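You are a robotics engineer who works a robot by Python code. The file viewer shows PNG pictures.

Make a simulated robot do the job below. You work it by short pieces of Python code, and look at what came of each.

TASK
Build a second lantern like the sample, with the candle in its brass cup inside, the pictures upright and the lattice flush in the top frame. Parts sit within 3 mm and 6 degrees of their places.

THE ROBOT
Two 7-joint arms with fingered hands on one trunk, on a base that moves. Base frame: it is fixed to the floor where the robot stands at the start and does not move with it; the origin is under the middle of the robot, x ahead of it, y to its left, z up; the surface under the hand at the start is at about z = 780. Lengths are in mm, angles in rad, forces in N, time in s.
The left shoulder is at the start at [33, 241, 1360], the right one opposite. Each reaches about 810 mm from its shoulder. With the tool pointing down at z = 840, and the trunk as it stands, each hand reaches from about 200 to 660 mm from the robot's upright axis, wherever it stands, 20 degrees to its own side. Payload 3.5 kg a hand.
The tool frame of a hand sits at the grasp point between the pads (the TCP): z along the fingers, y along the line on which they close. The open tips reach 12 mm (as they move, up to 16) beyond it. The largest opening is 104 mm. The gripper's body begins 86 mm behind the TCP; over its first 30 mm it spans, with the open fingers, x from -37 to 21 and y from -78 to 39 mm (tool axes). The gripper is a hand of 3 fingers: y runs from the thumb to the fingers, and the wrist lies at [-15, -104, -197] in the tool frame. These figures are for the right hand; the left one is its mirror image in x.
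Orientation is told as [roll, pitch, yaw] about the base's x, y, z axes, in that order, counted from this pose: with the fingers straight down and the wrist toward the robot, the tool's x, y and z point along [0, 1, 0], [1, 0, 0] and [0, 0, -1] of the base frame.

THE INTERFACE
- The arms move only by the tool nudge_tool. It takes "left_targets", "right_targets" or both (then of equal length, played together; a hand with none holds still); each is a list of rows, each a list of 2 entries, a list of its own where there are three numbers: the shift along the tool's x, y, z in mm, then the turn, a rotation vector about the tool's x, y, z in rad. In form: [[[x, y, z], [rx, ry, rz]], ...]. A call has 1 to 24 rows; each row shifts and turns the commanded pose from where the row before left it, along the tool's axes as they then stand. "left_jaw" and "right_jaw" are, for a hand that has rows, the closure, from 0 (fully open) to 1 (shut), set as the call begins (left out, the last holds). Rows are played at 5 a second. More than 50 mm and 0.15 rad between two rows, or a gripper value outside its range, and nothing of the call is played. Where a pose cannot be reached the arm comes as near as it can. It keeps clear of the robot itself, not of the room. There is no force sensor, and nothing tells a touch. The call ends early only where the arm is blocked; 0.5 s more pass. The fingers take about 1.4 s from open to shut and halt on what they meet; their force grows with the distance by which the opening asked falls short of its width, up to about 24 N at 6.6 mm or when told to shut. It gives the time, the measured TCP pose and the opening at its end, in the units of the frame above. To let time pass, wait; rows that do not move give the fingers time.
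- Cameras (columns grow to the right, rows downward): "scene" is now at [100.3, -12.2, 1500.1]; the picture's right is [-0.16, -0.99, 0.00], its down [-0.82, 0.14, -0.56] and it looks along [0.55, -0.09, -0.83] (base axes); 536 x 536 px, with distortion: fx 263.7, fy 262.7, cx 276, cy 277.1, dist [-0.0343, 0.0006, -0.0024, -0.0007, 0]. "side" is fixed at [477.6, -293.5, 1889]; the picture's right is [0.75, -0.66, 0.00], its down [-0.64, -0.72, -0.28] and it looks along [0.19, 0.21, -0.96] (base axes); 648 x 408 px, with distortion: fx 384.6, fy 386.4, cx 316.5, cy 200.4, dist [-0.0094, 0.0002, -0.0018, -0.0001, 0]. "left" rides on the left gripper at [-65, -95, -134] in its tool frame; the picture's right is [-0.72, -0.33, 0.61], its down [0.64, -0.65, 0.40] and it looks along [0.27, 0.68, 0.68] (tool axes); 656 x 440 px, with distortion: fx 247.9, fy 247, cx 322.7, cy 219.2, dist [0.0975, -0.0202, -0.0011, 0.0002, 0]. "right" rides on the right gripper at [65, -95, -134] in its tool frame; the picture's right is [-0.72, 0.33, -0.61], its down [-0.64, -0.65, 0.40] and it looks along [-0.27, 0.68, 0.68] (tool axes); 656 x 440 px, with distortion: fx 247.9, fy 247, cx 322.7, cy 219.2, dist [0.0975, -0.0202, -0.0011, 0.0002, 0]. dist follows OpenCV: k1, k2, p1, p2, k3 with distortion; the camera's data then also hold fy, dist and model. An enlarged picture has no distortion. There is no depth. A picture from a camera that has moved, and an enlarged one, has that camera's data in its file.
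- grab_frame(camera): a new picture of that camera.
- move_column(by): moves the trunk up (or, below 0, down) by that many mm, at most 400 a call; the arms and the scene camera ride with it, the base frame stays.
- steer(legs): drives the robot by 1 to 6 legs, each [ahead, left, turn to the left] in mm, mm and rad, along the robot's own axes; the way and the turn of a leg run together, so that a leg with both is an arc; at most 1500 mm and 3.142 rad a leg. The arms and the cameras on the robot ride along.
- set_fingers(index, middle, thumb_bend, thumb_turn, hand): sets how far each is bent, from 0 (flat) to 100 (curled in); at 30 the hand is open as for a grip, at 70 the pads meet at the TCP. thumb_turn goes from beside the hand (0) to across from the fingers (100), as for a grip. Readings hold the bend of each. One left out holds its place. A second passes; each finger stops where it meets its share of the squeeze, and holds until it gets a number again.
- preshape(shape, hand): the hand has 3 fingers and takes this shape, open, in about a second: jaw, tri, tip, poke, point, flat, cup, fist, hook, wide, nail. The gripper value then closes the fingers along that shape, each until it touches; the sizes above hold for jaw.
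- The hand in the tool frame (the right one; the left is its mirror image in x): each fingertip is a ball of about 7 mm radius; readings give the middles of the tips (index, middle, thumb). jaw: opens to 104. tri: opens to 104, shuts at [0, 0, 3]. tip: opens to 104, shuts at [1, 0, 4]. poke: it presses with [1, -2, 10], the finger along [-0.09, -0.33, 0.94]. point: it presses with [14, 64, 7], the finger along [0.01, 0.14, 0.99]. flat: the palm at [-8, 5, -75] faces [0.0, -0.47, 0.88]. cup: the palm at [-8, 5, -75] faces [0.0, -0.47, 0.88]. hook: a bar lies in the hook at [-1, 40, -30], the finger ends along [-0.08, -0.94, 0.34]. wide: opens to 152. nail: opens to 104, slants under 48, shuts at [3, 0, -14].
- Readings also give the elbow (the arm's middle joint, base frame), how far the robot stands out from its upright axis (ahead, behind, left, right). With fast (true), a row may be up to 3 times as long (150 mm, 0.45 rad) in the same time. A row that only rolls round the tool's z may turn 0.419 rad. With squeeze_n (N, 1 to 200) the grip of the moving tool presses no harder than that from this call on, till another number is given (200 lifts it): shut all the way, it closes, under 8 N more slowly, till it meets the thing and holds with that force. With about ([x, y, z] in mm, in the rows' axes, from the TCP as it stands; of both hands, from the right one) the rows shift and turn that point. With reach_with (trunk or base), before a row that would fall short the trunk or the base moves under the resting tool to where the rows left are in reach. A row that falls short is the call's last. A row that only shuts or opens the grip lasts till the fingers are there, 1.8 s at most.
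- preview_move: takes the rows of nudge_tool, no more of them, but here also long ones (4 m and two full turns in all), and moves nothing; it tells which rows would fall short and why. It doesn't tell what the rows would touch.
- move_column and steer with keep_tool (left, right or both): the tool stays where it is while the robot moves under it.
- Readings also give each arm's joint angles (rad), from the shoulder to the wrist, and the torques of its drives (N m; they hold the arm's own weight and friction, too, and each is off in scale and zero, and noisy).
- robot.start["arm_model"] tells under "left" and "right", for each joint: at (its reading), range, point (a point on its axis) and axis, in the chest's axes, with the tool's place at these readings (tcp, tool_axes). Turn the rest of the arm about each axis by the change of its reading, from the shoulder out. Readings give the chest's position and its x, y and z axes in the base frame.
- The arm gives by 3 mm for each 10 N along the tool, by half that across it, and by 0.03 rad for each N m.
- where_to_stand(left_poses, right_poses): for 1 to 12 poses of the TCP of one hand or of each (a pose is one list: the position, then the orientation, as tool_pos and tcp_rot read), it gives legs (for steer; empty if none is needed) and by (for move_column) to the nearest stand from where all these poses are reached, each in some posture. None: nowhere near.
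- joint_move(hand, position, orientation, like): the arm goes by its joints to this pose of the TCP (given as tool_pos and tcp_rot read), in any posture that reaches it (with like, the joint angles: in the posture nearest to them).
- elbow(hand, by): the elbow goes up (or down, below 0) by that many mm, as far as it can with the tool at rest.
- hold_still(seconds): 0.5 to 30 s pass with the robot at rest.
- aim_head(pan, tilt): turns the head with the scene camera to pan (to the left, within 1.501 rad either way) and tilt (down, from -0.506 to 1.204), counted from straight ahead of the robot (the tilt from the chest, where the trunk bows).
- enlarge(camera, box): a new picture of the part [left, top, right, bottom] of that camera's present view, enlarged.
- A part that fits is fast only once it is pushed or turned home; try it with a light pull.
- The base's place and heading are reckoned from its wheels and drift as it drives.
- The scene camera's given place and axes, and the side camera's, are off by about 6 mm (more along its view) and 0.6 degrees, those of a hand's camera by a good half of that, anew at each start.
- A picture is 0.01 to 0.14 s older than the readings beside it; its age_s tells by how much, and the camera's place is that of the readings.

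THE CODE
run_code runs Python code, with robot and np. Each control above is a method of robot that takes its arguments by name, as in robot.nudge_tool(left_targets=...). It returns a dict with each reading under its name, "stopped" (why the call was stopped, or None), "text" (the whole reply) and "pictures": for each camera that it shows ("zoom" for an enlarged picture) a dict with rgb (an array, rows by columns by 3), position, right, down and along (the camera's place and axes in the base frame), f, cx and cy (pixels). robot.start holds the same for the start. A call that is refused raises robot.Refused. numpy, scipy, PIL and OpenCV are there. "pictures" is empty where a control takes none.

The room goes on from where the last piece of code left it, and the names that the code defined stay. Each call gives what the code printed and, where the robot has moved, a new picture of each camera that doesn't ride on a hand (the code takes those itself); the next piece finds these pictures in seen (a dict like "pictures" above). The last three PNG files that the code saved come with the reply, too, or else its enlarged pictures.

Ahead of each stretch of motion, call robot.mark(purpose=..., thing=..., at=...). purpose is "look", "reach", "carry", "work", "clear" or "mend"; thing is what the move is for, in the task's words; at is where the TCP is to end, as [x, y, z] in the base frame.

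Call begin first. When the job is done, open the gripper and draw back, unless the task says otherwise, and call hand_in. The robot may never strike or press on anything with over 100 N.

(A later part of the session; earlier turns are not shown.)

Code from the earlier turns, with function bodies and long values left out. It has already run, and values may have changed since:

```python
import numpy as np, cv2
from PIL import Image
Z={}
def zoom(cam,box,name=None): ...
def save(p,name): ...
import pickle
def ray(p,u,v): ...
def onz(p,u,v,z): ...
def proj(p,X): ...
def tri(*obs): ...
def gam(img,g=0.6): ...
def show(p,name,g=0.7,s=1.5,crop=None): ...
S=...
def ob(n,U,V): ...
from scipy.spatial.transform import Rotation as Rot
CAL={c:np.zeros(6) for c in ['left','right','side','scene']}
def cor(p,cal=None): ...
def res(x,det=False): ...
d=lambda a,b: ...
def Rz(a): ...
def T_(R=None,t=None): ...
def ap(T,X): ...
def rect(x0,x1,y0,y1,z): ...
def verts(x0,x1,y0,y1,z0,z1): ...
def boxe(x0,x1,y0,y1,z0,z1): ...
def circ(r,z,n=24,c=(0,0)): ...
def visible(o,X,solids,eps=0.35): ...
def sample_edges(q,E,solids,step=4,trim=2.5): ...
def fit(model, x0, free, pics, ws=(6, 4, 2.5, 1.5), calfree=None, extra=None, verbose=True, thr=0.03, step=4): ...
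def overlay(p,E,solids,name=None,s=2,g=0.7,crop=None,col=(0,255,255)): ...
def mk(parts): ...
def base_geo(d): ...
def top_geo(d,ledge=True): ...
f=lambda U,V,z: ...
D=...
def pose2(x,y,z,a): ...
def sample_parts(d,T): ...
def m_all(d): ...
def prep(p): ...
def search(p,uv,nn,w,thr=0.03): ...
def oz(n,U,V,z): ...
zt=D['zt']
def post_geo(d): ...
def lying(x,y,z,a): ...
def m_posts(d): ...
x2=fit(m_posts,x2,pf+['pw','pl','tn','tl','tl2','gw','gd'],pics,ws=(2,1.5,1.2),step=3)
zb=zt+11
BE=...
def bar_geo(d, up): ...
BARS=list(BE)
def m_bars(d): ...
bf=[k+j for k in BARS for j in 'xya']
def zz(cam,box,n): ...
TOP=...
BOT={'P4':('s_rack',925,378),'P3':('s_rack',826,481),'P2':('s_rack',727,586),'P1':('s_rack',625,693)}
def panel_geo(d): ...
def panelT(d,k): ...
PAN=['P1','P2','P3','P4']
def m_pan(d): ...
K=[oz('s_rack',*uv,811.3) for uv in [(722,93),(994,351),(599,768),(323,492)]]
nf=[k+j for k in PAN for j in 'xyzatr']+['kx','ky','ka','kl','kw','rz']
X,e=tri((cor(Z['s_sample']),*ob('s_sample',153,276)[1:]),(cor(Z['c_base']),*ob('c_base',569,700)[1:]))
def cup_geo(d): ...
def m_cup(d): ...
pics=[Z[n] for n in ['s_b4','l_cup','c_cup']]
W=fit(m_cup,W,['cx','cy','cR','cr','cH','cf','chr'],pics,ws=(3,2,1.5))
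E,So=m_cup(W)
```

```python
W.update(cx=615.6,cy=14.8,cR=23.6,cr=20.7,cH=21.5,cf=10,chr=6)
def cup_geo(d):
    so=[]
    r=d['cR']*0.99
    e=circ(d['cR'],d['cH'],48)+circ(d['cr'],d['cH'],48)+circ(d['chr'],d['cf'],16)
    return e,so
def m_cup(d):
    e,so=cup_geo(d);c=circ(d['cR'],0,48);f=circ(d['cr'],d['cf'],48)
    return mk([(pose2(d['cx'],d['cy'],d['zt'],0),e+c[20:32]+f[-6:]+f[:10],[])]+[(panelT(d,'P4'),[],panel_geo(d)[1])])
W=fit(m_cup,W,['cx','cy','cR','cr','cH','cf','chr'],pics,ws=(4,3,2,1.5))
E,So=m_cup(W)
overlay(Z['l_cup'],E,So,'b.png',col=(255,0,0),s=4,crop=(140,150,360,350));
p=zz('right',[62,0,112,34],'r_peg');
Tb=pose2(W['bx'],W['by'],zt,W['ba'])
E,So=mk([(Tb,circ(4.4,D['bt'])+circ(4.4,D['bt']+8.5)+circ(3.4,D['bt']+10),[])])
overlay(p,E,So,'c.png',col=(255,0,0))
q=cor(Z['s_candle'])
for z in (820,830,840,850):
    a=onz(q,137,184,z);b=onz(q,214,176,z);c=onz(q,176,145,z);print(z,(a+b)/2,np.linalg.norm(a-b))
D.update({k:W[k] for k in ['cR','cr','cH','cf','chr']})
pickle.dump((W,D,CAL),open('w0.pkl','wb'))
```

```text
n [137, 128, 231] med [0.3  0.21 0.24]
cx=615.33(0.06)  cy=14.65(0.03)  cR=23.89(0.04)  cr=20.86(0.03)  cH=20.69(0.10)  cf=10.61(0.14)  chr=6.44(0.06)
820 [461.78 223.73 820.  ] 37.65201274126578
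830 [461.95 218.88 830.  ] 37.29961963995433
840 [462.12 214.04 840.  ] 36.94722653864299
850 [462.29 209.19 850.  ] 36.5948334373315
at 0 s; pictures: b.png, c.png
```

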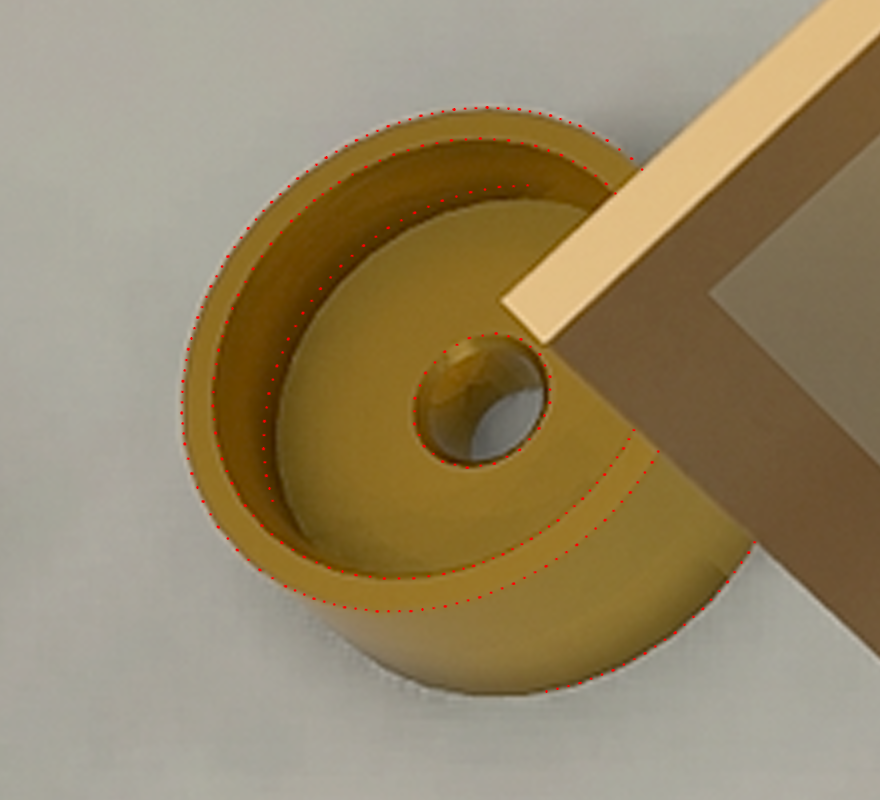

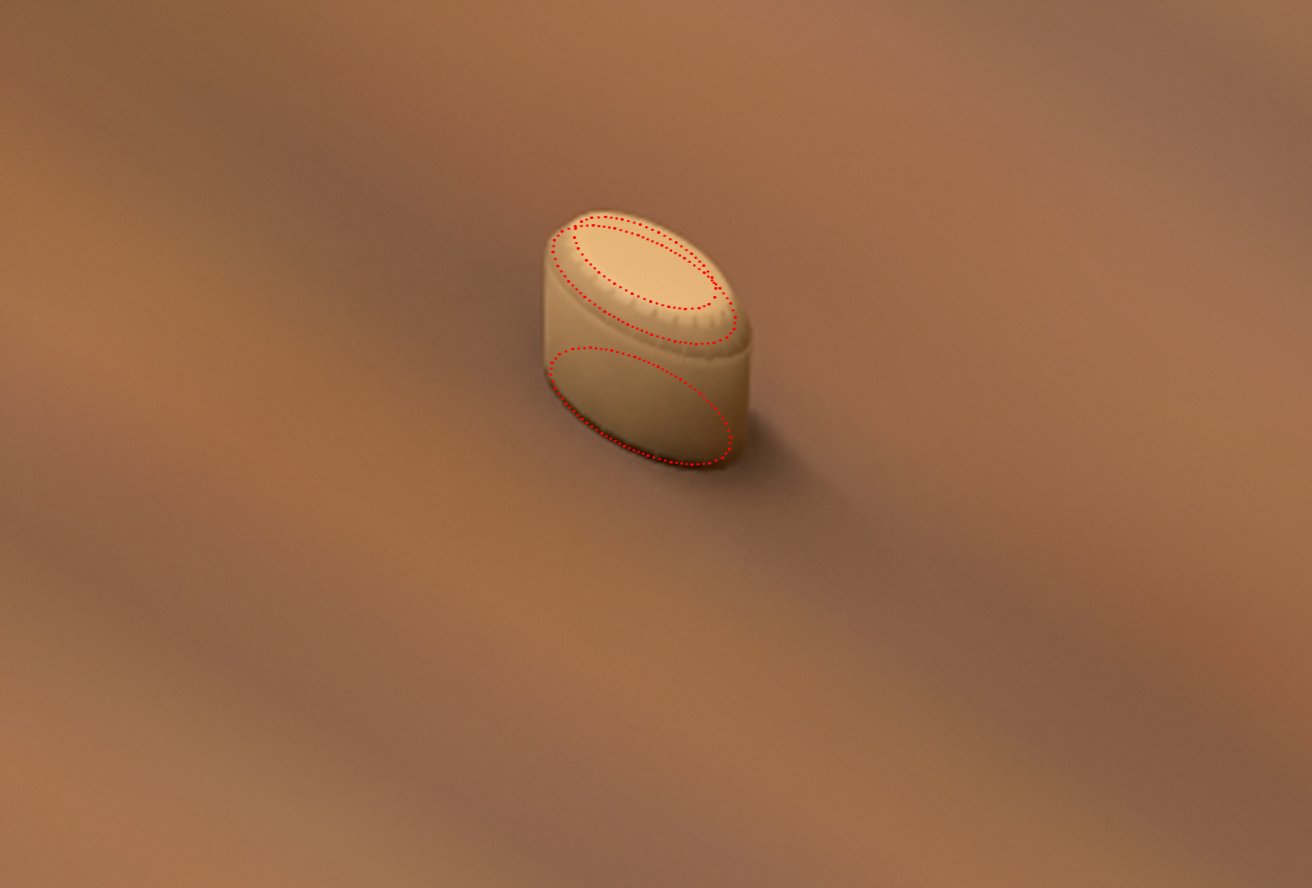

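```python
zz('side',[0,130,330,408],'s_robot');show(Z['s_robot'],'a.png',0.7,2)
side0=robot.start['pictures']['side'];side0['cam']='side';sc0=robot.start['pictures']['scene'];sc0['cam']='scene'
q=cor(side0)
for uv in [(72,89),(150,215),(230,338),(275,405),(470,287),(228,1),(335,402)]: print(uv,onz(q,*uv,zt))
def wts(l=None,r=None):
    k={}
    if l: k['left_poses']=l
    if r: k['right_poses']=r
    o=robot.where_to_stand(**k);return o['text']
print(wts(r=[[831,-354,795,0,0,-0.08]]))
print(wts(l=[[831,348,795,0,0,-1.68]]))
print(wts(l=[[837,-56,795,0,0,0]]))
print(wts(l=[[760,200,1150,0,0,0.3]]))
print(robot.preview_move(left_targets=[[[-20,208,315],[0,0,0]]])['text'])
print(robot.preview_move(left_targets=[[[145,290,290],[0,0,0]]])['text'])
print(robot.preview_move(right_targets=[[[-100,434,280],[0,0,0]]])['text'])
```

```text
(72, 89) [349.97 760.64 783.14]
(150, 215) [297.06 240.75 783.14]
(230, 338) [ 260.77 -187.08  783.14]
(275, 405) [ 245.62 -394.5   783.14]
(470, 287) [ 848.04 -532.22  783.14]
(228, 1) [948.31 695.21 783.14]
(335, 402) [ 366.78 -493.51  783.14]
legs: [[150.0, -150.0, 0.0], [0.0, 0.0, 0.262]]
by: -200.0
legs: [[225.0, 375.0, 0.0], [0.0, 0.0, -0.524]]
by: -200.0
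legs: [[75.0, -75.0, 0.0], [0.0, 0.0, -0.524]]
by: -300.0
legs: [[150.0, 0.0, 0.0]]
by: -100.0
left hand would fall short: row 1 (row 1: the arm is stretched; short by 62.0 mm and 0.0 rad; the last pose is in reach with the trunk moved by -150.0 mm; with reach_with the robot looks for a place from which the rows are in reach)
left fingertips at the last pose, as now bent (base frame): [[674.0, 9.0, 795.0], [675.0, 26.0, 794.0], [557.0, 15.0, 796.0]]
left hand would fall short: row 1 (row 1: the arm is stretched; short by 86.0 mm and 0.0 rad; the last pose is in reach with the trunk moved by -200.0 mm; with reach_with the robot looks for a place from which the rows are in reach)
left fingertips at the last pose, as now bent (base frame): [[756.0, 174.0, 820.0], [757.0, 191.0, 819.0], [639.0, 180.0, 821.0]]
right hand would fall short: row 1 (row 1: the arm is stretched; short by 214.0 mm and 0.0 rad; the last pose is in reach with the trunk moved by -400.0 mm; with reach_with the robot looks for a place from which the rows are in reach)
right fingertips at the last pose, as now bent (base frame): [[888.0, -349.0, 792.0], [889.0, -366.0, 791.0], [771.0, -355.0, 793.0]]
at 0 s; pictures: scene, side, a.png
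```

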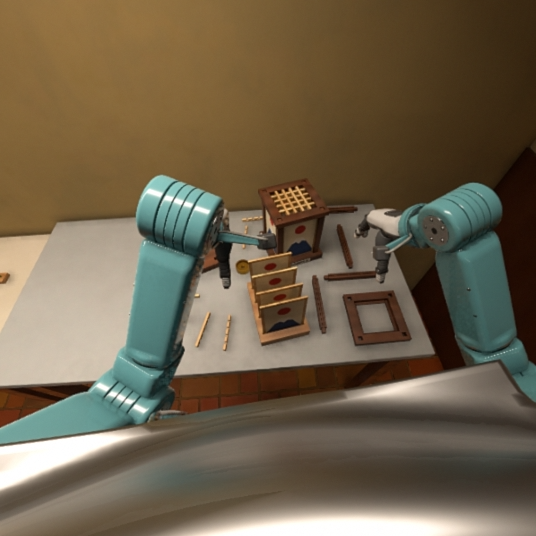

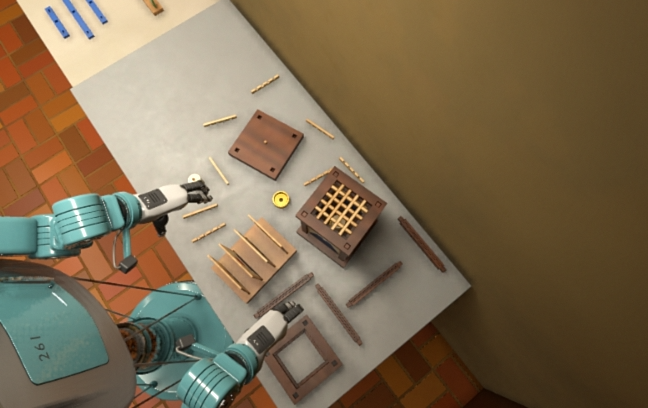

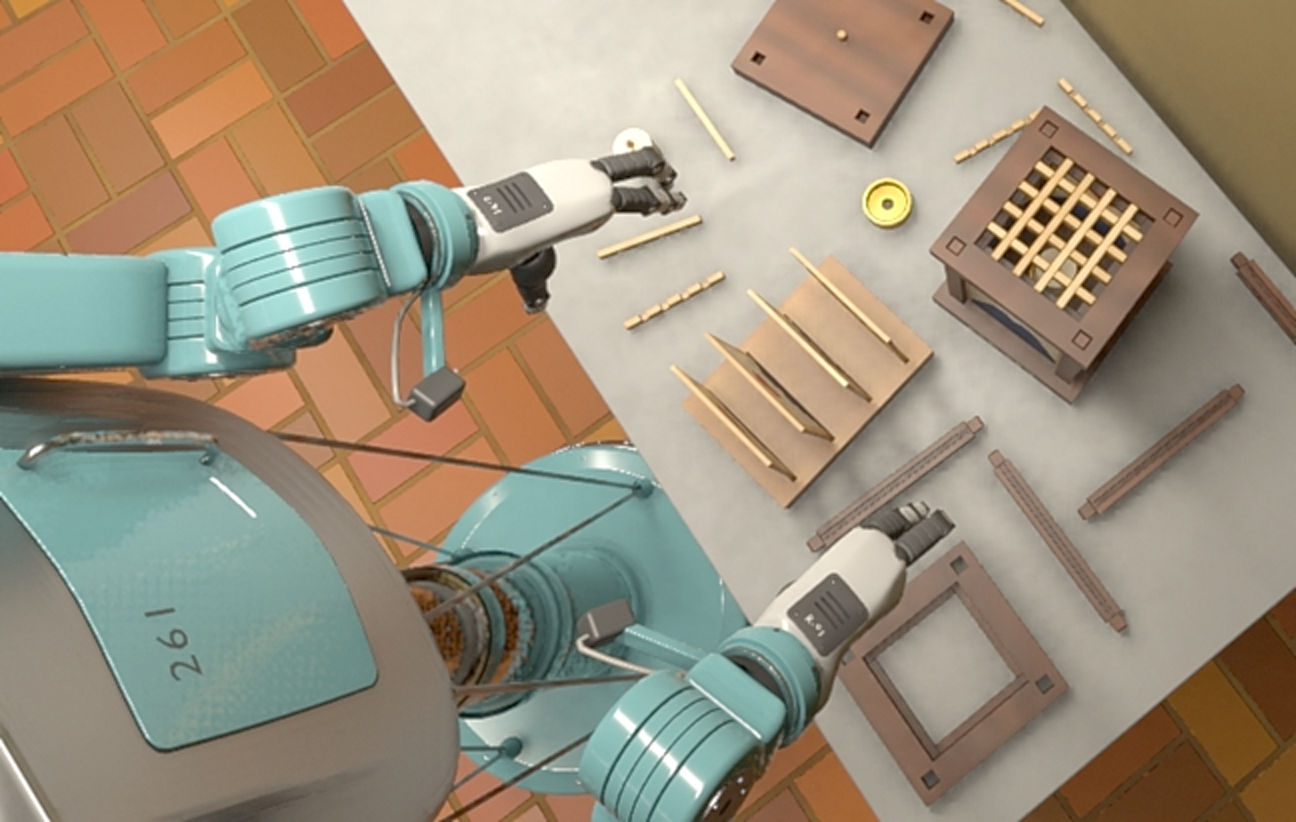

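```python
import time, re
R0_=np.array([[0,1,0],[1,0,0],[0,0,-1.]]).T
def rpy2R(r): return Rot.from_euler('xyz',r).as_matrix()@R0_
def R2rpy(R): return Rot.from_matrix(R@R0_.T).as_euler('xyz')
ST=dict(robot.start)
def toolT(h,st=None):
    st=st or ST; return T_(rpy2R(st[h+'_tcp_rot']),st[h+'_tool_pos'])
def chestT(st=None):
    st=st or ST; A=np.array(st['chest axes']).T;U_,_,Vt=np.linalg.svd(A);return T_(U_@Vt,st['chest position'])
def rel(A,B):
    M=np.linalg.inv(A)@B; return [M[:3,3].tolist(),Rot.from_matrix(M[:3,:3]).as_rotvec().tolist()]
t0=time.time()
for z in (800,1000):
    last=None
    for x in range(560,1000,10):
        o=robot.preview_move(left_targets=[rel(toolT('left'),T_(rpy2R([0,0,0]),[x,226,z]))])['text']
        m=re.search(r'trunk moved by (-?[\d.]+)',o);s=re.search(r'short by ([\d.]+)',o)
        v=m.group(1) if m else ('ok' if 'fall short' not in o else 'no')
        if v!=last: print(z,x,v,s and s.group(1))
        last=v
        if v=='no': print(o);break
print(time.time()-t0)
print(onz(q,485,388,0),onz(q,435,325,0))
```

```text
800 560 ok None
800 600 -100.0 7.0
800 630 -150.0 35.0
800 670 -200.0 73.0
800 710 -250.0 110.0
800 740 -300.0 138.0
800 760 -350.0 157.0
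800 790 -400.0 184.0
800 810 -450.0 202.0
800 830 -400.0 222.0
800 850 -450.0 240.0
800 870 -300.0 258.0
800 960 -150.0 342.0
800 970 -300.0 351.0
1000 560 ok None
1000 700 -150.0 5.0
1000 710 -50.0 16.0
1000 720 -200.0 27.0
1000 730 -100.0 38.0
1000 740 -150.0 48.0
1000 760 -200.0 70.0
1000 770 -250.0 81.0
1000 780 -300.0 92.0
1000 790 -350.0 103.0
1000 800 -150.0 114.0
1000 810 -300.0 124.0
1000 850 no 165.0
left hand would fall short: row 1 (row 1: the arm is stretched; short by 165.0 mm and 0.0 rad; no clear posture reaches the last pose from here; it does with the base 200.0 mm ahead and 0.0 to the left; with reach_with the robot looks for a place from which the rows are in reach)
left fingertips at the last pose, as now bent (base frame): [[909.0, 221.0, 998.0], [910.0, 238.0, 997.0], [792.0, 227.0, 999.0]]
19.688790798187256
[  827.12 -1045.34     0.  ] [ 856.51 -707.79    0.  ]
at 0 s; pictures: scene, side
```

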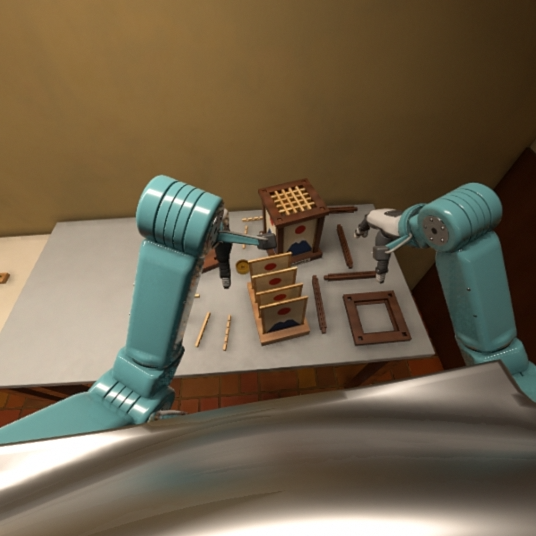

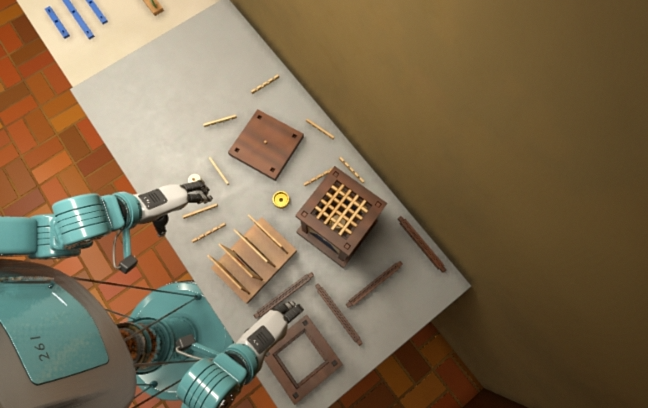

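```python
AM={}
for h in ('left','right'):
    m=robot.start['arm_model'][h];A=np.array(m['tool_axes']).T;U_,_,Vt=np.linalg.svd(A)
    ax=np.array(m['axis'],float);ax/=np.linalg.norm(ax,axis=1)[:,None]
    AM[h]=dict(q0=np.array(m['at']),lim=np.array(m['range']),pt=np.array(m['point'],float),ax=ax,T=T_(U_@Vt,m['tcp']))
def rodr(a,t):
    K=np.array([[0,-a[2],a[1]],[a[2],0,-a[0]],[-a[1],a[0],0]]);return np.eye(3)+np.sin(t)*K+(1-np.cos(t))*K@K
def fk(h,q,C):
    m=AM[h];R=C[:3,:3].copy();t=C[:3,3].copy();P=np.zeros((7,3));A=np.zeros((7,3))
    for i in range(7):
        P[i]=R@m['pt'][i]+t;A[i]=R@m['ax'][i]
        Ri=rodr(m['ax'][i],q[i]-m['q0'][i]);t=t+R@(m['pt'][i]-Ri@m['pt'][i]);R=R@Ri
    return T_(R,t)@m['T'],P,A
def logR(R):
    c=np.clip((np.trace(R)-1)/2,-1,1);a=np.arccos(c)
    if a>3.0: return Rot.from_matrix(R).as_rotvec()
    v=np.array([R[2,1]-R[1,2],R[0,2]-R[2,0],R[1,0]-R[0,1]])/2
    return v if a<1e-6 else v*a/np.sin(a)
def ik(h,Tg,C,q,it=40,center=0.0):
    lim=AM[h]['lim'];q=np.array(q,float);mid=lim.mean(1);rg=lim[:,1]-lim[:,0]
    for k in range(it):
        T,P,A=fk(h,q,C);e=np.r_[Tg[:3,3]-T[:3,3],200*logR(Tg[:3,:3]@T[:3,:3].T)]
        if np.linalg.norm(e)<0.3 and (center==0 or k>6): break
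        J=np.r_[np.cross(A,T[:3,3]-P).T,200*A.T]
        w=np.ones(7)
        for _ in range(2):
            Jw=J*w;dq=w*(Jw.T@np.linalg.solve(Jw@Jw.T+60*np.eye(6),e))
            bad=((q<=lim[:,0]+1e-4)&(dq<0))|((q>=lim[:,1]-1e-4)&(dq>0))
            if not bad.any(): break
            w[bad]=0
        if center and k<6:
            g=-center*((q-mid)/(rg/2))**5;dq+=g-J.T@np.linalg.solve(J@J.T+60*np.eye(6),J@g)
        dq*=min(1,0.4/(np.abs(dq).max()+1e-9));q=np.clip(q+dq,lim[:,0],lim[:,1])
    T,P,A=fk(h,q,C);e=np.r_[Tg[:3,3]-T[:3,3],200*logR(Tg[:3,:3]@T[:3,:3].T)]
    return q,np.linalg.norm(e)
def seg(a,b,r0,r1,n): 
    t=np.linspace(0,1,n)[:,None];return np.c_[np.array(a)*(1-t)+np.array(b)*t,r0*(1-t)+r1*t]
def hand_spheres(h,op=30):
    s=1 if h=='right' else -1;o=op/2+7
    k=(op-0)/104
    L=[seg((-15,-104,-197),(-15,-104,-197),58,58,1),seg((-15,-66,-150),(-12,-50,-130),38,34,2),seg((-9,-35,-112),(-4,12,-80),31,26,4),
       seg((6,22,-72),(6,o+12*(1-k)+12,-36),12,11,4),seg((6,o+12*(1-k)+12,-36),(6,o,3),11,8,5),
       seg((-14,22,-72),(-14,o+12*(1-k)+12,-36),12,11,4),seg((-14,o+12*(1-k)+12,-36),(-11,o,3),11,8,5),
       seg((0,-45,-90),(0,-o-14*(1-k)-2,-40),22,14,4),seg((0,-o-14*(1-k)-2,-40),(0,-o,2),13,8,5),
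       seg((70,-108,-147),(70,-108,-147),25,25,1),seg((10,-80,-165),(62,-108,-155),14,14,4)]
    A=np.concatenate(L);A[:,0]*=s;return A
def arm_spheres(h,q,C,op=30,T=None):
    Tq,P,A=fk(h,q,C);T=Tq if T is None else T
    H=hand_spheres(h,op);H[:,:3]=ap(T,H[:,:3])
    return np.concatenate([H,seg(P[5],P[3],45,55,7)[1:],seg(P[3],P[1],55,60,5)[1:]])
def draw_sph(p,Sp,name,s=2):
    q=cor(p);im=cv2.resize(gam(p['rgb'],.7),None,fx=s,fy=s,interpolation=cv2.INTER_CUBIC)
    for x in Sp:
        dpt=(x[:3]-q['position'])@q['along']
        if dpt<60: continue
        u,v=(proj(q,x[:3])[0]+.5)*s-.5
        if abs(u)<5000 and abs(v)<5000: cv2.circle(im,(int(u),int(v)),int(x[3]*q['f']/dpt*s),(255,0,0),1,cv2.LINE_AA)
    Image.fromarray(im).save(name)
C0=chestT()
Sp=np.concatenate([arm_spheres(h,ST[h+'_joint angles'],C0,104) for h in AM])
for h in AM: print(fk(h,ST[h+'_joint angles'],C0)[0][:3,3],fk(h,ST[h+'_joint angles'],C0)[1])
draw_sph(Z['s_robot'],Sp,'a.png')
zz('scene',[330,170,510,300],'c_rh');draw_sph(Z['c_rh'],Sp,'b.png')
zz('scene',[120,165,290,300],'c_lh');draw_sph(Z['c_lh'],Sp,'c.png')
```

```text
[ 409.04   34.72 1112.89] [[  34.29  173.5  1360.26]
 [  34.29  240.5  1360.26]
 [  70.84  227.9  1278.45]
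 [ 176.19  181.49 1099.12]
 [ 231.21  131.18 1155.7 ]
 [ 304.66   50.01 1310.22]
 [ 337.73   49.96 1266.25]]
[ 397.49 -254.91 1074.79] [[  34.29 -173.5  1360.26]
 [  34.29 -240.5  1360.26]
 [  45.52 -276.38 1277.89]
 [ 100.33 -357.64 1088.77]
 [ 177.46 -333.99 1136.26]
 [ 292.93 -270.13 1272.03]
 [ 326.05 -270.1  1228.09]]
at 0 s; pictures: a.png, b.png, c.png
```

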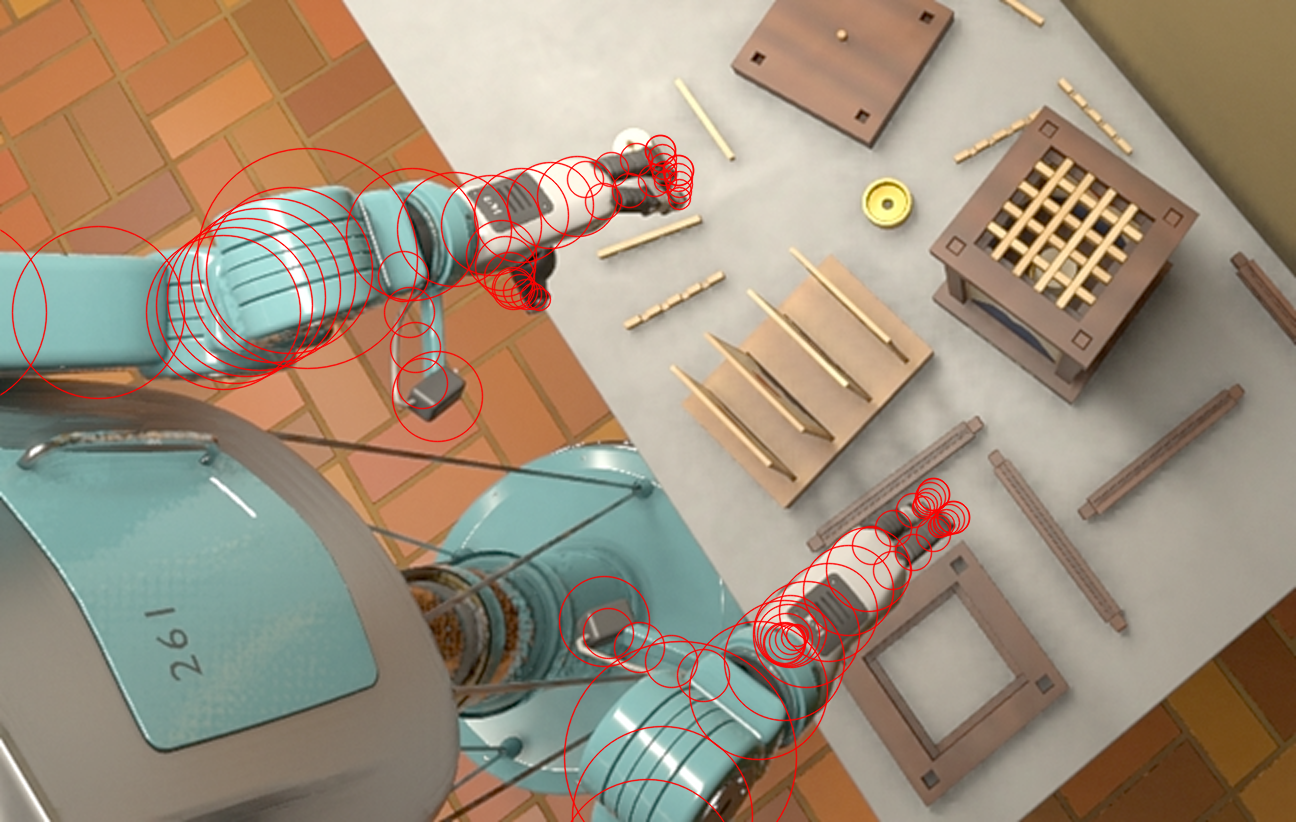

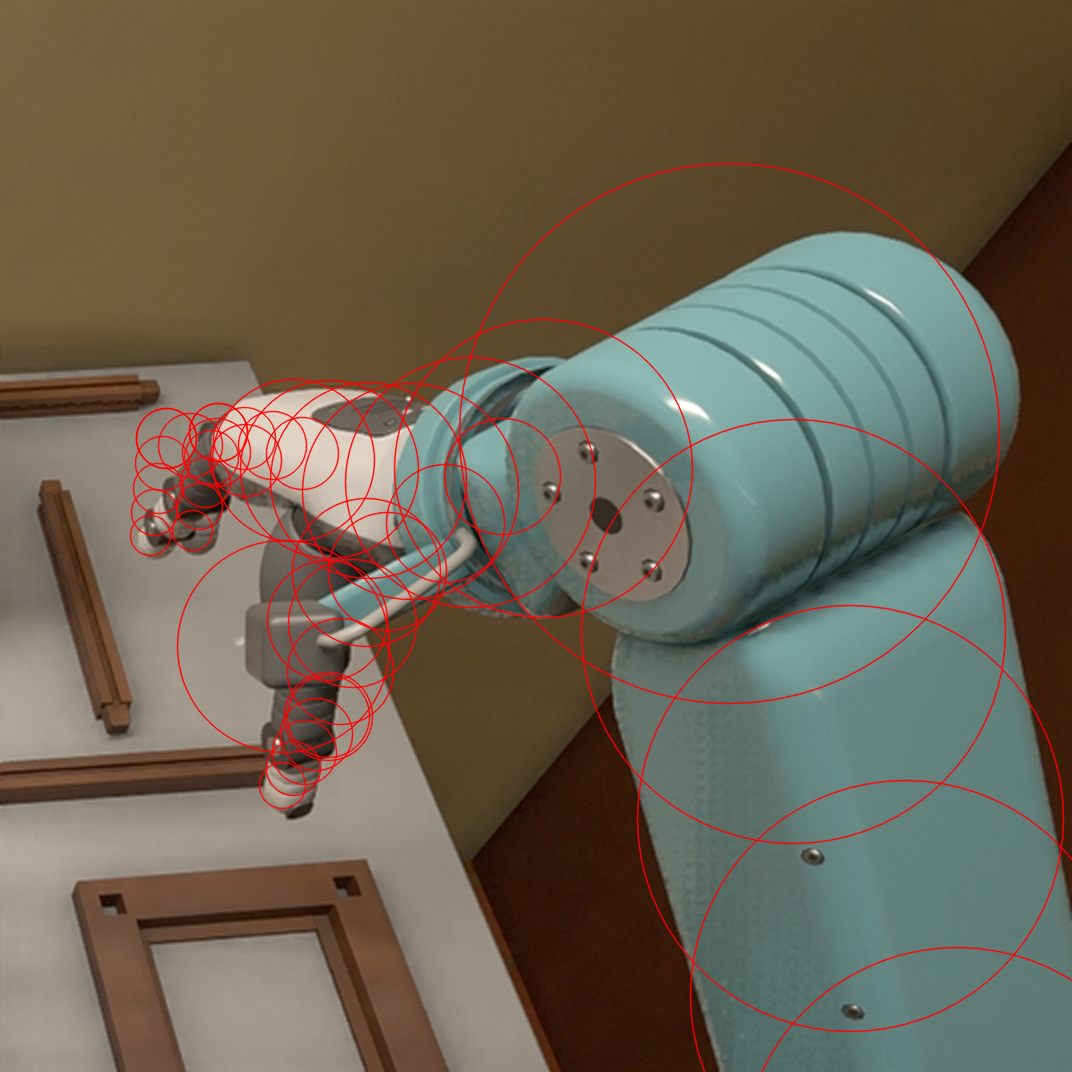

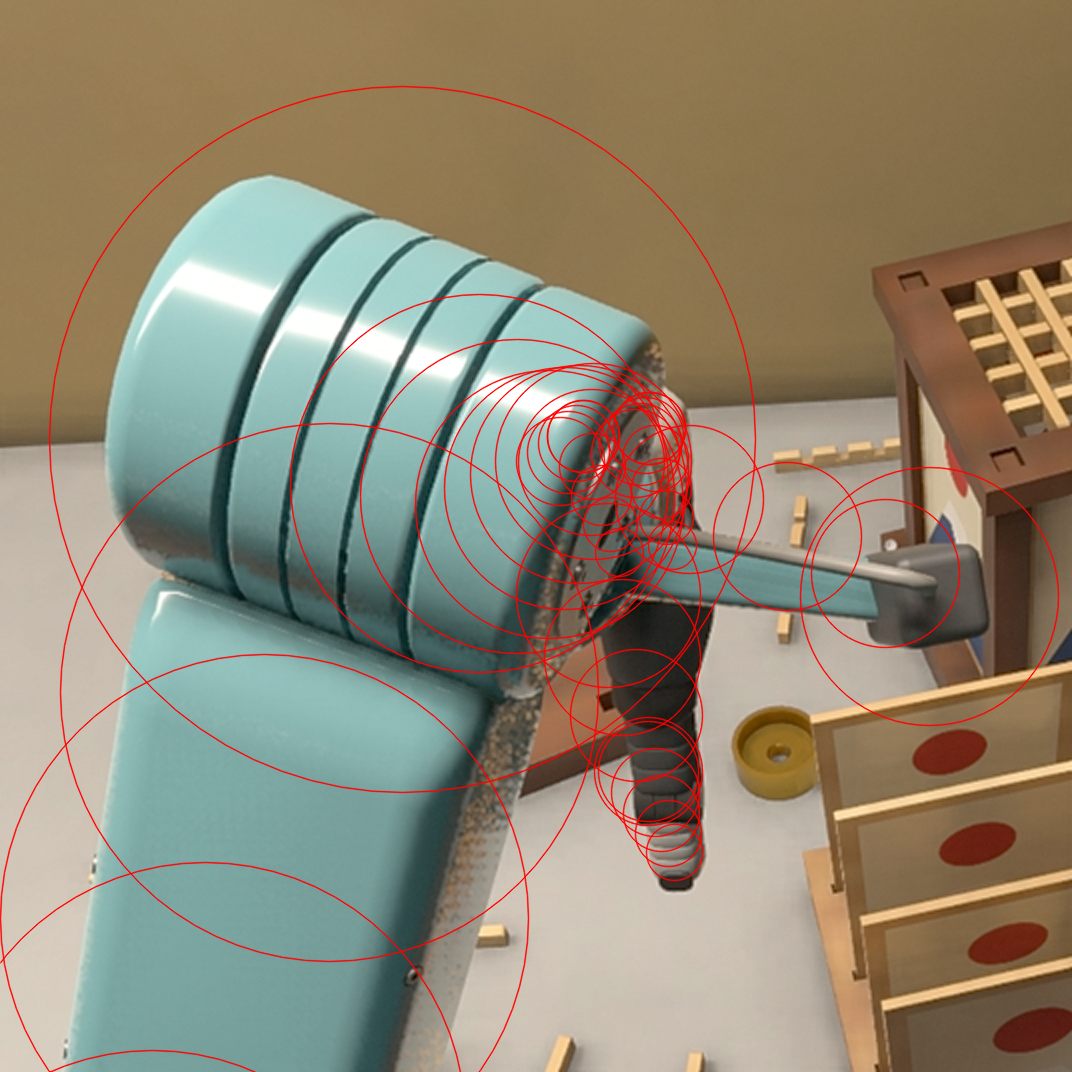

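```python
p=zz('side',[90,255,250,400],'s_col');show(p,'a.png',0.6,2)
q=cor(Z['s_robot'])
def rr(U,V): return ray(q,(U+.5)/2-.5,(V+.5)/2-.5)
o,d_=rr(642,487);print('foot on y=0',o+d_*(2-o[1])/d_[1])
for z in (200,250,300,350): print(z,onz(q,321,243,z),onz(q,255,373,z),onz(q,305,221,z))
for z in (600,783,900,1000): print(z,[onz(q,U/2,V/2,z).round()[:2] for U,V in [(275,435),(430,615),(455,690),(600,682)]])
print(robot.preview_move(left_targets=[rel(toolT('left'),T_(rpy2R([0,0,0]),[300,34,1000]))])['text'])
```

```text
foot on y=0 [225.61   2.   600.54]
200 [147.44  94.13 200.  ] [-194.91  -62.4   200.  ] [150.29 175.77 200.  ]
250 [157.29  82.64 250.  ] [-174.93  -69.26  250.  ] [160.06 161.86 250.  ]
300 [167.14  71.15 300.  ] [-154.94  -76.12  300.  ] [169.82 147.95 300.  ]
350 [176.99  59.65 350.  ] [-134.95  -82.97  350.  ] [179.58 134.04 350.  ]
600 [array([-47., 321.]), array([-25.,  46.]), array([-47., -34.]), array([  72., -130.])]
783 [array([ 28., 234.]), array([47., -2.]), array([ 28., -71.]), array([ 130., -153.])]
900 [array([ 76., 178.]), array([ 93., -33.]), array([ 76., -94.]), array([ 167., -168.])]
1000 [array([117., 130.]), array([132., -59.]), array([ 117., -115.]), array([ 198., -181.])]
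left hand would fall short: row 1 (row 1: the arm would meet the robot's body; short by 19.0 mm and 0.0 rad; the last pose is in reach with the trunk moved by 50.0 mm; with reach_with the robot looks for a place from which the rows are in reach)
left fingertips at the last pose, as now bent (base frame): [[359.0, 28.0, 998.0], [360.0, 45.0, 997.0], [242.0, 34.0, 999.0]]
at 0 s; pictures: scene, side, a.png
```

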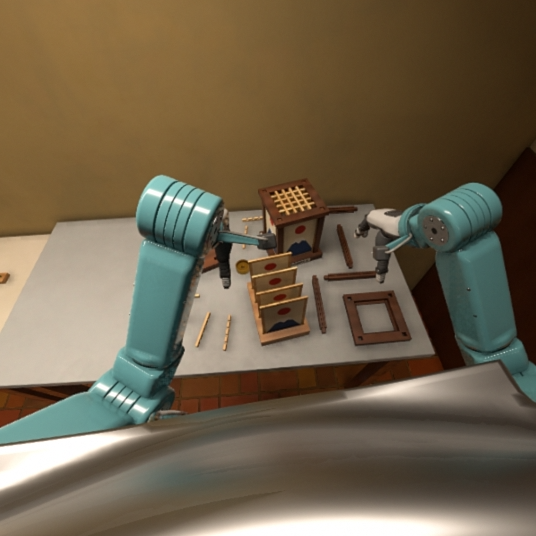

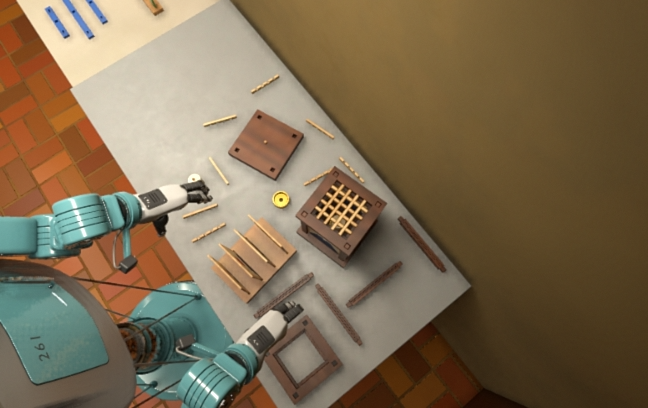

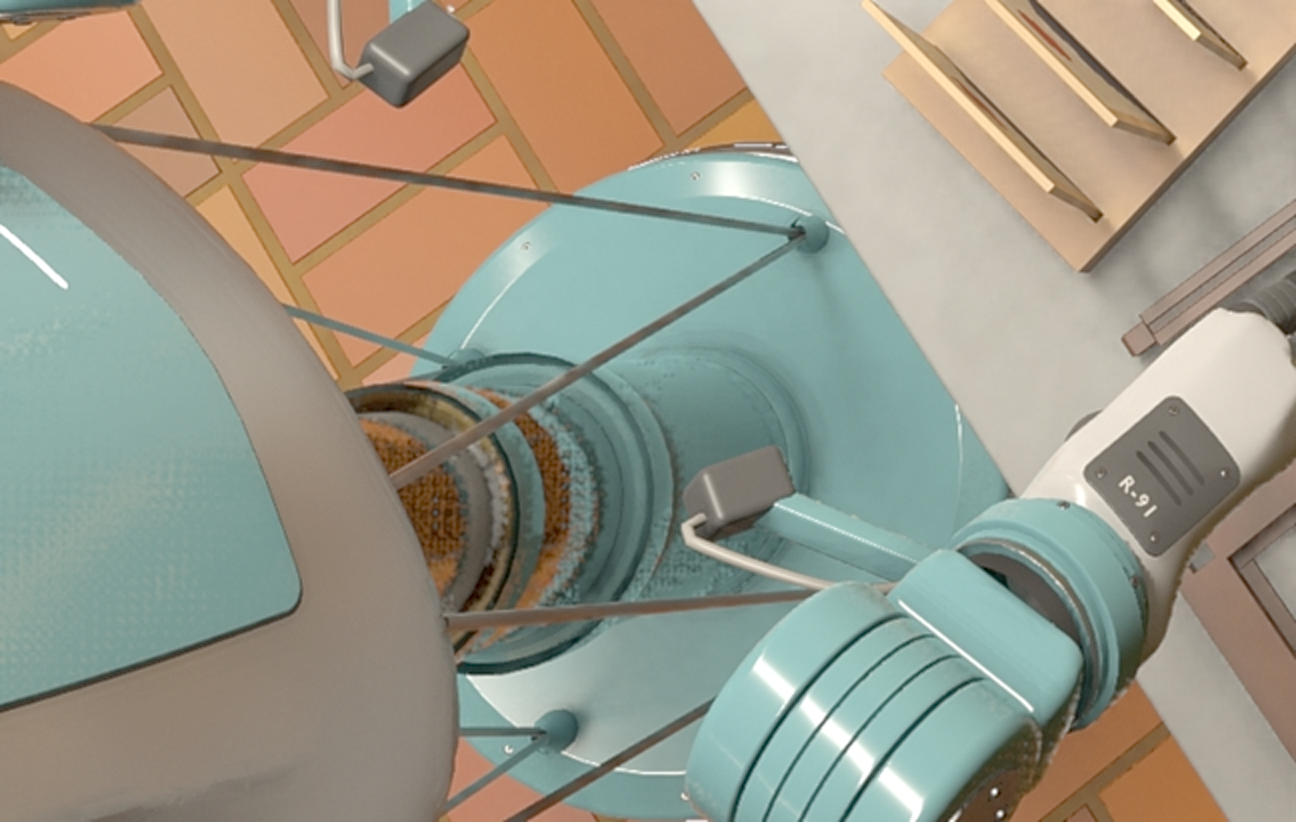

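```python
zt=D['zt'];ZB=zt+D['bt']
def chest_at(x,y,hd,dz):
    tl=0.037+0.00078*max(0,-dz)
    return pose2(x,y,0,hd)@T_(Rot.from_rotvec([0,tl,0]).as_matrix(),[16+0.3*max(0,-dz),0,1361+dz])
Ttab=pose2(276,0,0,-4.65)
OBS={'table':(Ttab,(0,613,-480,720,zt-30,zt)),'wall':(Ttab,(636,900,-2000,2000,0,2500)),
 'sample':(pose2(W['sx'],W['sy'],zt,W['sa']),(-83,83,-83,83,0,209)),
 'rack':(pose2(W['kx'],W['ky'],zt,W['ka']),(-99,99,-70,70,0,30)),
 'base':(pose2(W['bx'],W['by'],zt,W['ba']),(-85,85,-85,85,0,23.3)),
 'frame':(pose2(W['tx'],W['ty'],zt,W['ta']),(-80,80,-80,80,0,15.4)),
 'candle':(pose2(462,215,zt,0),(-19,19,-19,19,0,70))}
for k in PAN: OBS[k]=(panelT(W,k),panel_geo(W)[1][0])
def clear(Sp,obs=None,skip=()):
    best=(1e9,None,None)
    for k,(T,b) in (obs or OBS).items():
        if k in skip: continue
        X=(Sp[:,:3]-T[:3,3])@T[:3,:3];dd=np.maximum(np.array(b[0::2])-X,X-np.array(b[1::2]))
        dist=np.linalg.norm(np.maximum(dd,0),axis=1)+np.minimum(dd.max(1),0)-Sp[:,3]
        i=dist.argmin()
        if dist[i]<best[0]: best=(round(float(dist[i]),1),k,int(i))
    return best
def down(x,y,z,yaw,roll=0,pitch=0): return T_(rpy2R(np.radians([roll,pitch,yaw])),[x,y,z])
def sidepose(hand,p,hd,tilt=0,flip=False):
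    a=np.radians(hd);t=np.radians(tilt);z=np.array([np.cos(a)*np.cos(t),np.sin(a)*np.cos(t),-np.sin(t)])
    up=np.array([np.cos(a)*np.sin(t),np.sin(a)*np.sin(t),np.cos(t)]);x=up*(1 if hand=='right' else -1)*(-1 if flip else 1)
    return T_(np.c_[x,np.cross(z,x),z],p)
def hole(c,z=None):
    a,b={'FL':(1,1),'FR':(1,-1),'NR':(-1,-1),'NL':(-1,1)}[c]
    return ap(pose2(W['bx'],W['by'],zt,W['ba']),[a*D['sp']/2,b*D['sp']/2,D['bt'] if z is None else z-zt])
rng=np.random.default_rng(0)
def family(h,T,C,n=14,op=35,skip=('table',),obs=None):
    out=[];lim=AM[h]['lim']
    for i in range(n):
        q0=np.clip(AM[h]['q0']+rng.normal(0,[.6,.7,.8,.5,1,.5,1]),lim[:,0],lim[:,1])
        q,e=ik(h,T,C,q0)
        if e<1:
            P=fk(h,q,C)[1];out.append((P[3].round(),clear(arm_spheres(h,q,C,op),obs,skip),q))
    return sorted(out,key=lambda t:t[0][2])
def report(name,h,T,C,**k):
    f=family(h,T,C,**k);w=ap(T,[-15 if h=='right' else 15,-104,-197]);sh=fk(h,AM[h]['q0'],C)[1][1]
    print(name,'dist %.0f'%np.linalg.norm(w-sh),len(f),[(e.tolist(),c,qq.round(1).tolist()) for e,c,qq in ([f[0],f[-1]] if f else [])])
C=chest_at(112,40,18,-120)
report('cup','left',down(615,15,797,-55),C)
report('peg','left',down(696,180,820,0),C)
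report('A','right',down(445+60,-205,792,84.5),C)
report('B','right',down(527,-276,792,-4.8),C)
report('C','right',down(652+60,-350,792,85.2),C)
report('C2','right',down(652-60,-340,792,85.2),C)
report('D','right',down(836,-294,792,-4.8),C)
report('FL','right',sidepose('right',hole('FL',950),108,10),C)
report('NL','right',sidepose('right',hole('NL',950),108,10),C)
report('FR','right',sidepose('right',hole('FR',950),18,10),C)
report('FRf','right',sidepose('right',hole('FR',950),18,10,True),C)
```

```text
cup dist 553 13 [([313.0, 220.0, 1028.0], (44.3, 'sample', 10), [0.7, -0.4, -0.6, 0.8, 0.5, -1.0, -0.7]), ([398.0, 246.0, 1170.0], (44.4, 'sample', 10), [1.5, -0.4, -2.5, 0.8, -0.5, 0.2, 2.5])]
peg dist 543 14 [([315.0, 240.0, 1025.0], (2.6, 'base', 15), [0.7, -0.4, -0.3, 1.0, -0.2, -1.0, 0.2]), ([336.0, 308.0, 1042.0], (2.6, 'base', 15), [0.9, -0.1, -0.9, 1.0, 0.2, -1.0, 0.6])]
A dist 385 14 [([254.0, -210.0, 939.0], (17.8, 'rack', 10), [0.0, 0.1, 0.7, 1.9, 0.8, -2.0, -1.6]), ([516.0, -317.0, 1269.0], (17.8, 'rack', 10), [-1.2, 2.3, -0.2, 1.9, -1.8, -0.6, 2.9])]
B dist 322 13 [([143.0, -259.0, 972.0], (31.3, 'frame', 31), [-0.4, 0.1, 0.5, 2.2, 0.4, -1.1, 0.0]), ([361.0, -448.0, 1206.0], (31.3, 'frame', 31), [0.3, 1.5, -1.3, 2.2, -0.2, -0.9, 2.0])]
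C dist 600 0 []
C2 dist 508 12 [([342.0, -334.0, 1001.0], (33.3, 'sample', 19), [0.2, 0.6, 0.6, 1.2, 1.1, -1.8, -1.8]), ([365.0, -432.0, 1143.0], (33.3, 'sample', 19), [0.1, 1.3, -0.5, 1.2, -0.9, 1.0, 1.3])]
D dist 554 13 [([461.0, -235.0, 1027.0], (-40.9, 'sample', 34), [0.7, 0.4, 0.4, 0.8, 0.2, -0.9, -0.2]), ([525.0, -289.0, 1179.0], (-40.6, 'sample', 34), [1.5, 0.8, -2.6, 0.8, -1.3, 0.1, -2.4])]
FL dist 560 11 [([452.0, -80.0, 1026.0], (2.1, 'P4', 42), [0.8, -0.1, -0.1, 0.8, 1.5, -0.8, -0.1]), ([522.0, -133.0, 1099.0], (7.6, 'sample', 41), [1.2, 0.3, -1.6, 0.8, 0.5, 0.5, 2.2])]
NL dist 453 13 [([328.0, -124.0, 948.0], (-49.0, 'P2', 42), [0.3, -0.0, -0.1, 1.6, 1.2, -0.8, 0.3]), ([478.0, -248.0, 1050.0], (-4.2, 'sample', 40), [0.9, 0.6, -1.3, 1.6, -1.8, -0.1, -2.1])]
FR dist 531 14 [([368.0, -27.0, 994.0], (-17.8, 'P1', 44), [0.6, -0.3, -0.4, 1.0, -1.5, -1.2, 3.0]), ([503.0, -5.0, 1175.0], (82.6, 'candle', 0), [1.6, -0.2, -2.6, 1.0, 0.7, -1.6, -2.4])]
FRf dist 466 11 [([368.0, -119.0, 961.0], (-42.4, 'P1', 44), [0.5, -0.0, -0.0, 1.5, 1.0, -0.7, -2.5]), ([531.0, -242.0, 1140.0], (-4.8, 'sample', 39), [1.3, 0.6, -1.9, 1.5, -1.1, -0.5, 1.0])]
at 0 s; pictures: none, as the robot has not moved
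```

```python
def interp(A,B,t):
    return T_(Rot.from_rotvec(t*logR(B[:3,:3]@A[:3,:3].T)).as_matrix()@A[:3,:3],A[:3,3]*(1-t)+B[:3,3]*t)
def margin(h,q):
    l=AM[h]['lim'];return np.minimum(q-l[:,0],l[:,1]-q).min()
def track(h,q,A,B,C,n=5):
    tr=0;worst=0
    for t in np.linspace(0,1,n+1)[1:]:
        q2,e=ik(h,interp(A,B,t),C,q,it=12,center=0.05);tr+=np.linalg.norm(q2-q);q=q2;worst=max(worst,e)
    return q,tr,worst
def body_clear(Sp,C):
    X=(Sp[:-4,:3]-C[:3,3])@C[:3,:3];dd=np.maximum(np.array([-150,-150,-380])-X,X-np.array([110,150,60]))
    return float((np.linalg.norm(np.maximum(dd,0),axis=1)-40-Sp[:-4,3]).min())
C=chest_at(100,-80,10,-130)
GR=20.;GL=D['pl']/2-13
def hand_poses(Hc,beta,gam_,phi,relz):
    # post frame: z = axis to the top, x = the face toward the right palm
    a=np.radians(gam_);R=Rot.from_rotvec(np.radians(beta)*np.array([-np.sin(a),np.cos(a),0])).as_matrix()@Rz(np.radians(phi))
    P=T_(R,Hc)
    Tr=P@T_(np.c_[[0,0,1],[0,1,0],[-1,0,0]],[0,0,-GR])
    Tl=P@T_(Rz(np.radians(relz+90))@R0_,[0,0,GL])
    return P,Tr,Tl
P,Tr,Tl=hand_poses([500,0,1100],0,90,-90,0);print(Tr,R2rpy(Tl[:3,:3]))
pickT={'A':down(465,-201,793,84.5),'B':down(520,-360,793,-4.8),'C':down(672,-346,793,85.2),'D':down(829,-374,793,-4.8)}
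up=lambda T,z:T_(T[:3,:3],[T[0,3],T[1,3],z])
q_pick={}
for k,T in pickT.items():
    q,tr,e=track('right',AM['right']['q0'],fk('right',AM['right']['q0'],C)[0],T,C,8);print(k,q,e,fk('right',q,C)[1][3],clear(arm_spheres('right',q,C,35),skip=('table',)));q_pick[k]=q
q_pl={}
for k in ['FL','FR','NL','NR']:
    T=down(*hole(k,963),18)
    q,tr,e=track('left',AM['left']['q0'],fk('left',AM['left']['q0'],C)[0],T,C,8);print(k,q,e,fk('left',q,C)[1][3],clear(arm_spheres('left',q,C,35),skip=('table',)));q_pl[k]=q
def hcost(v,pk,pl,relz,det=False):
    P,Tr,Tl=hand_poses(v[:3],v[3],v[4],v[5],relz)
    qr,t1,e1=track('right',q_pick[pk],pickT[pk],Tr,C,3);ql,t2,e2=track('left',q_pl[pl],down(*hole(pl,963),18),Tl,C,3)
    Sr=arm_spheres('right',qr,C,30);Sl=arm_spheres('left',ql,C,40)
    dd=(np.linalg.norm(Sr[:,None,:3]-Sl[None,:,:3],axis=2)-Sr[:,None,3]-Sl[None,:,3]).min()
    ps=seg(ap(P,[0,0,-98]),ap(P,[0,0,98]),12,12,6)
    c=min(clear(Sr)[0],clear(Sl)[0],clear(ps)[0]);bc=min(body_clear(Sr,C),body_clear(Sl,C));mg=min(margin('right',qr),margin('left',ql))
    J=t1+t2+0.2*(e1+e2)+0.08*max(0,55-c)+0.08*max(0,40-bc)+0.1*max(0,40-dd)+8*max(0,0.3-mg)
    if det: print(np.round(v),'J %.2f tr %.2f %.2f e %.1f %.1f clr %.0f body %.0f hh %.0f mg %.2f'%(J,t1,t2,e1,e2,c,bc,dd,mg),qr,ql,fk('right',qr,C)[1][3].round(),fk('left',ql,C)[1][3].round())
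    return J
def hsearch(pk,pl,relz,v,n=130):
    v=np.array(v,float);b=hcost(v,pk,pl,relz)
    for i in range(n):
        w=v+rng.normal(0,[25,25,20,12,15,15])*(1-0.7*i/n);j=hcost(w,pk,pl,relz)
        if j<b: v,b=w,j
    hcost(v,pk,pl,relz,True);return v
t0=time.time()
HV={}
HV['FL']=hsearch('D','FL',0,[560,-20,1110,45,90,-90])
HV['NL']=hsearch('B','NL',0,[560,-20,1110,45,90,-90])
HV['NR']=hsearch('A','NR',-90,[560,-20,1110,30,90,-50])
HV['FR']=hsearch('C','FR',90,[560,-20,1110,30,90,-140])
print(time.time()-t0)
```

```text
[[   0.    1.   -0.  500.]
 [   0.    0.    1.    0.]
 [   1.    0.    0. 1080.]
 [   0.    0.    0.    1.]] [0. 0. 0.]
A [ 0.08  0.74 -0.41  2.06  1.07 -1.14 -0.77] 5.528540118149432e-05 [ 261.59 -493.16  996.25] (12.3, 'rack', 10)
B [-0.31  0.44  0.11  2.19  0.17 -1.15  0.47] 5.7670121927333425e-05 [ 147.88 -448.86  970.95] (30.3, 'frame', 31)
C [ 0.72  0.64 -0.34  0.96  1.36 -1.42 -1.52] 5.225940758689096e-05 [ 402.38 -446.03 1036.87] (45.5, 'sample', 10)
D [ 0.92  0.36 -0.15  0.68  0.31 -0.82  0.1 ] 4.21151853161748e-05 [ 449.83 -366.43 1046.77] (-1.0, 'wall', 10)
FL [ 1.02  0.12 -0.25  1.2   0.1  -1.43  0.32] 5.248332587838968e-05 [ 372.39  243.03 1059.05] (142.9, 'wall', 10)
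FR [ 1.17 -0.1  -0.42  0.9  -0.   -1.33  0.54] 5.083026394411867e-05 [ 405.53  176.19 1098.23] (93.7, 'wall', 10)
NL [ 0.67  0.15 -0.24  1.89  0.04 -1.76  0.37] 5.842656202776945e-05 [297.52 238.51 983.97] (140.7, 'candle', 44)
NR [ 0.79 -0.06 -0.48  1.66 -0.13 -1.74  0.57] 5.636773595082949e-05 [ 337.29  173.76 1005.49] (123.6, 'sample', 34)
[ 797.    2. 1141.   42.  134.  -97.] J 2.02 tr 1.34 0.68 e 0.0 0.0 clr 56 body 83 hh 66 mg 0.31 [ 0.87 -0.03 -0.07  1.38  0.86 -0.76  0.16] [ 1.09 -0.09 -0.25  1.54  0.41 -1.19  0.35] [ 433. -255. 1024.] [ 395.  181. 1078.]
[ 659.  -50. 1138.   48.  128.  -99.] J 2.07 tr 1.20 0.73 e 0.0 0.0 clr 69 body 49 hh 66 mg 0.28 [ 0.51  0.17 -0.16  2.14  0.59 -0.98  0.58] [ 0.76 -0.12 -0.33  2.16  0.33 -1.41  0.53] [ 356. -327.  961.] [ 334.  159. 1002.]
[ 631.  -48. 1157.   38.  176.  -57.] J 2.84 tr 1.54 1.30 e 0.0 0.0 clr 77 body 81 hh 68 mg 0.35 [ 0.82  0.33 -0.22  1.55  1.77 -1.16 -0.04] [ 1.19 -0.   -0.6   2.1   0.6  -1.66 -0.15] [ 430. -359. 1022.] [ 404.  201. 1100.]
[ 719.   67. 1067.   84.  119.  -88.] J 5.62 tr 2.79 1.79 e 0.0 0.0 clr 66 body 51 hh 71 mg 0.17 [ 0.91 -0.03 -0.56  1.63  0.11 -1.2   0.41] [ 0.81 -0.23  0.29  1.73  0.42 -1.82  1.68] [ 435. -240. 1029.] [ 345.  145. 1014.]
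27.37641406059265
at 0 s; pictures: none, as the robot has not moved
```

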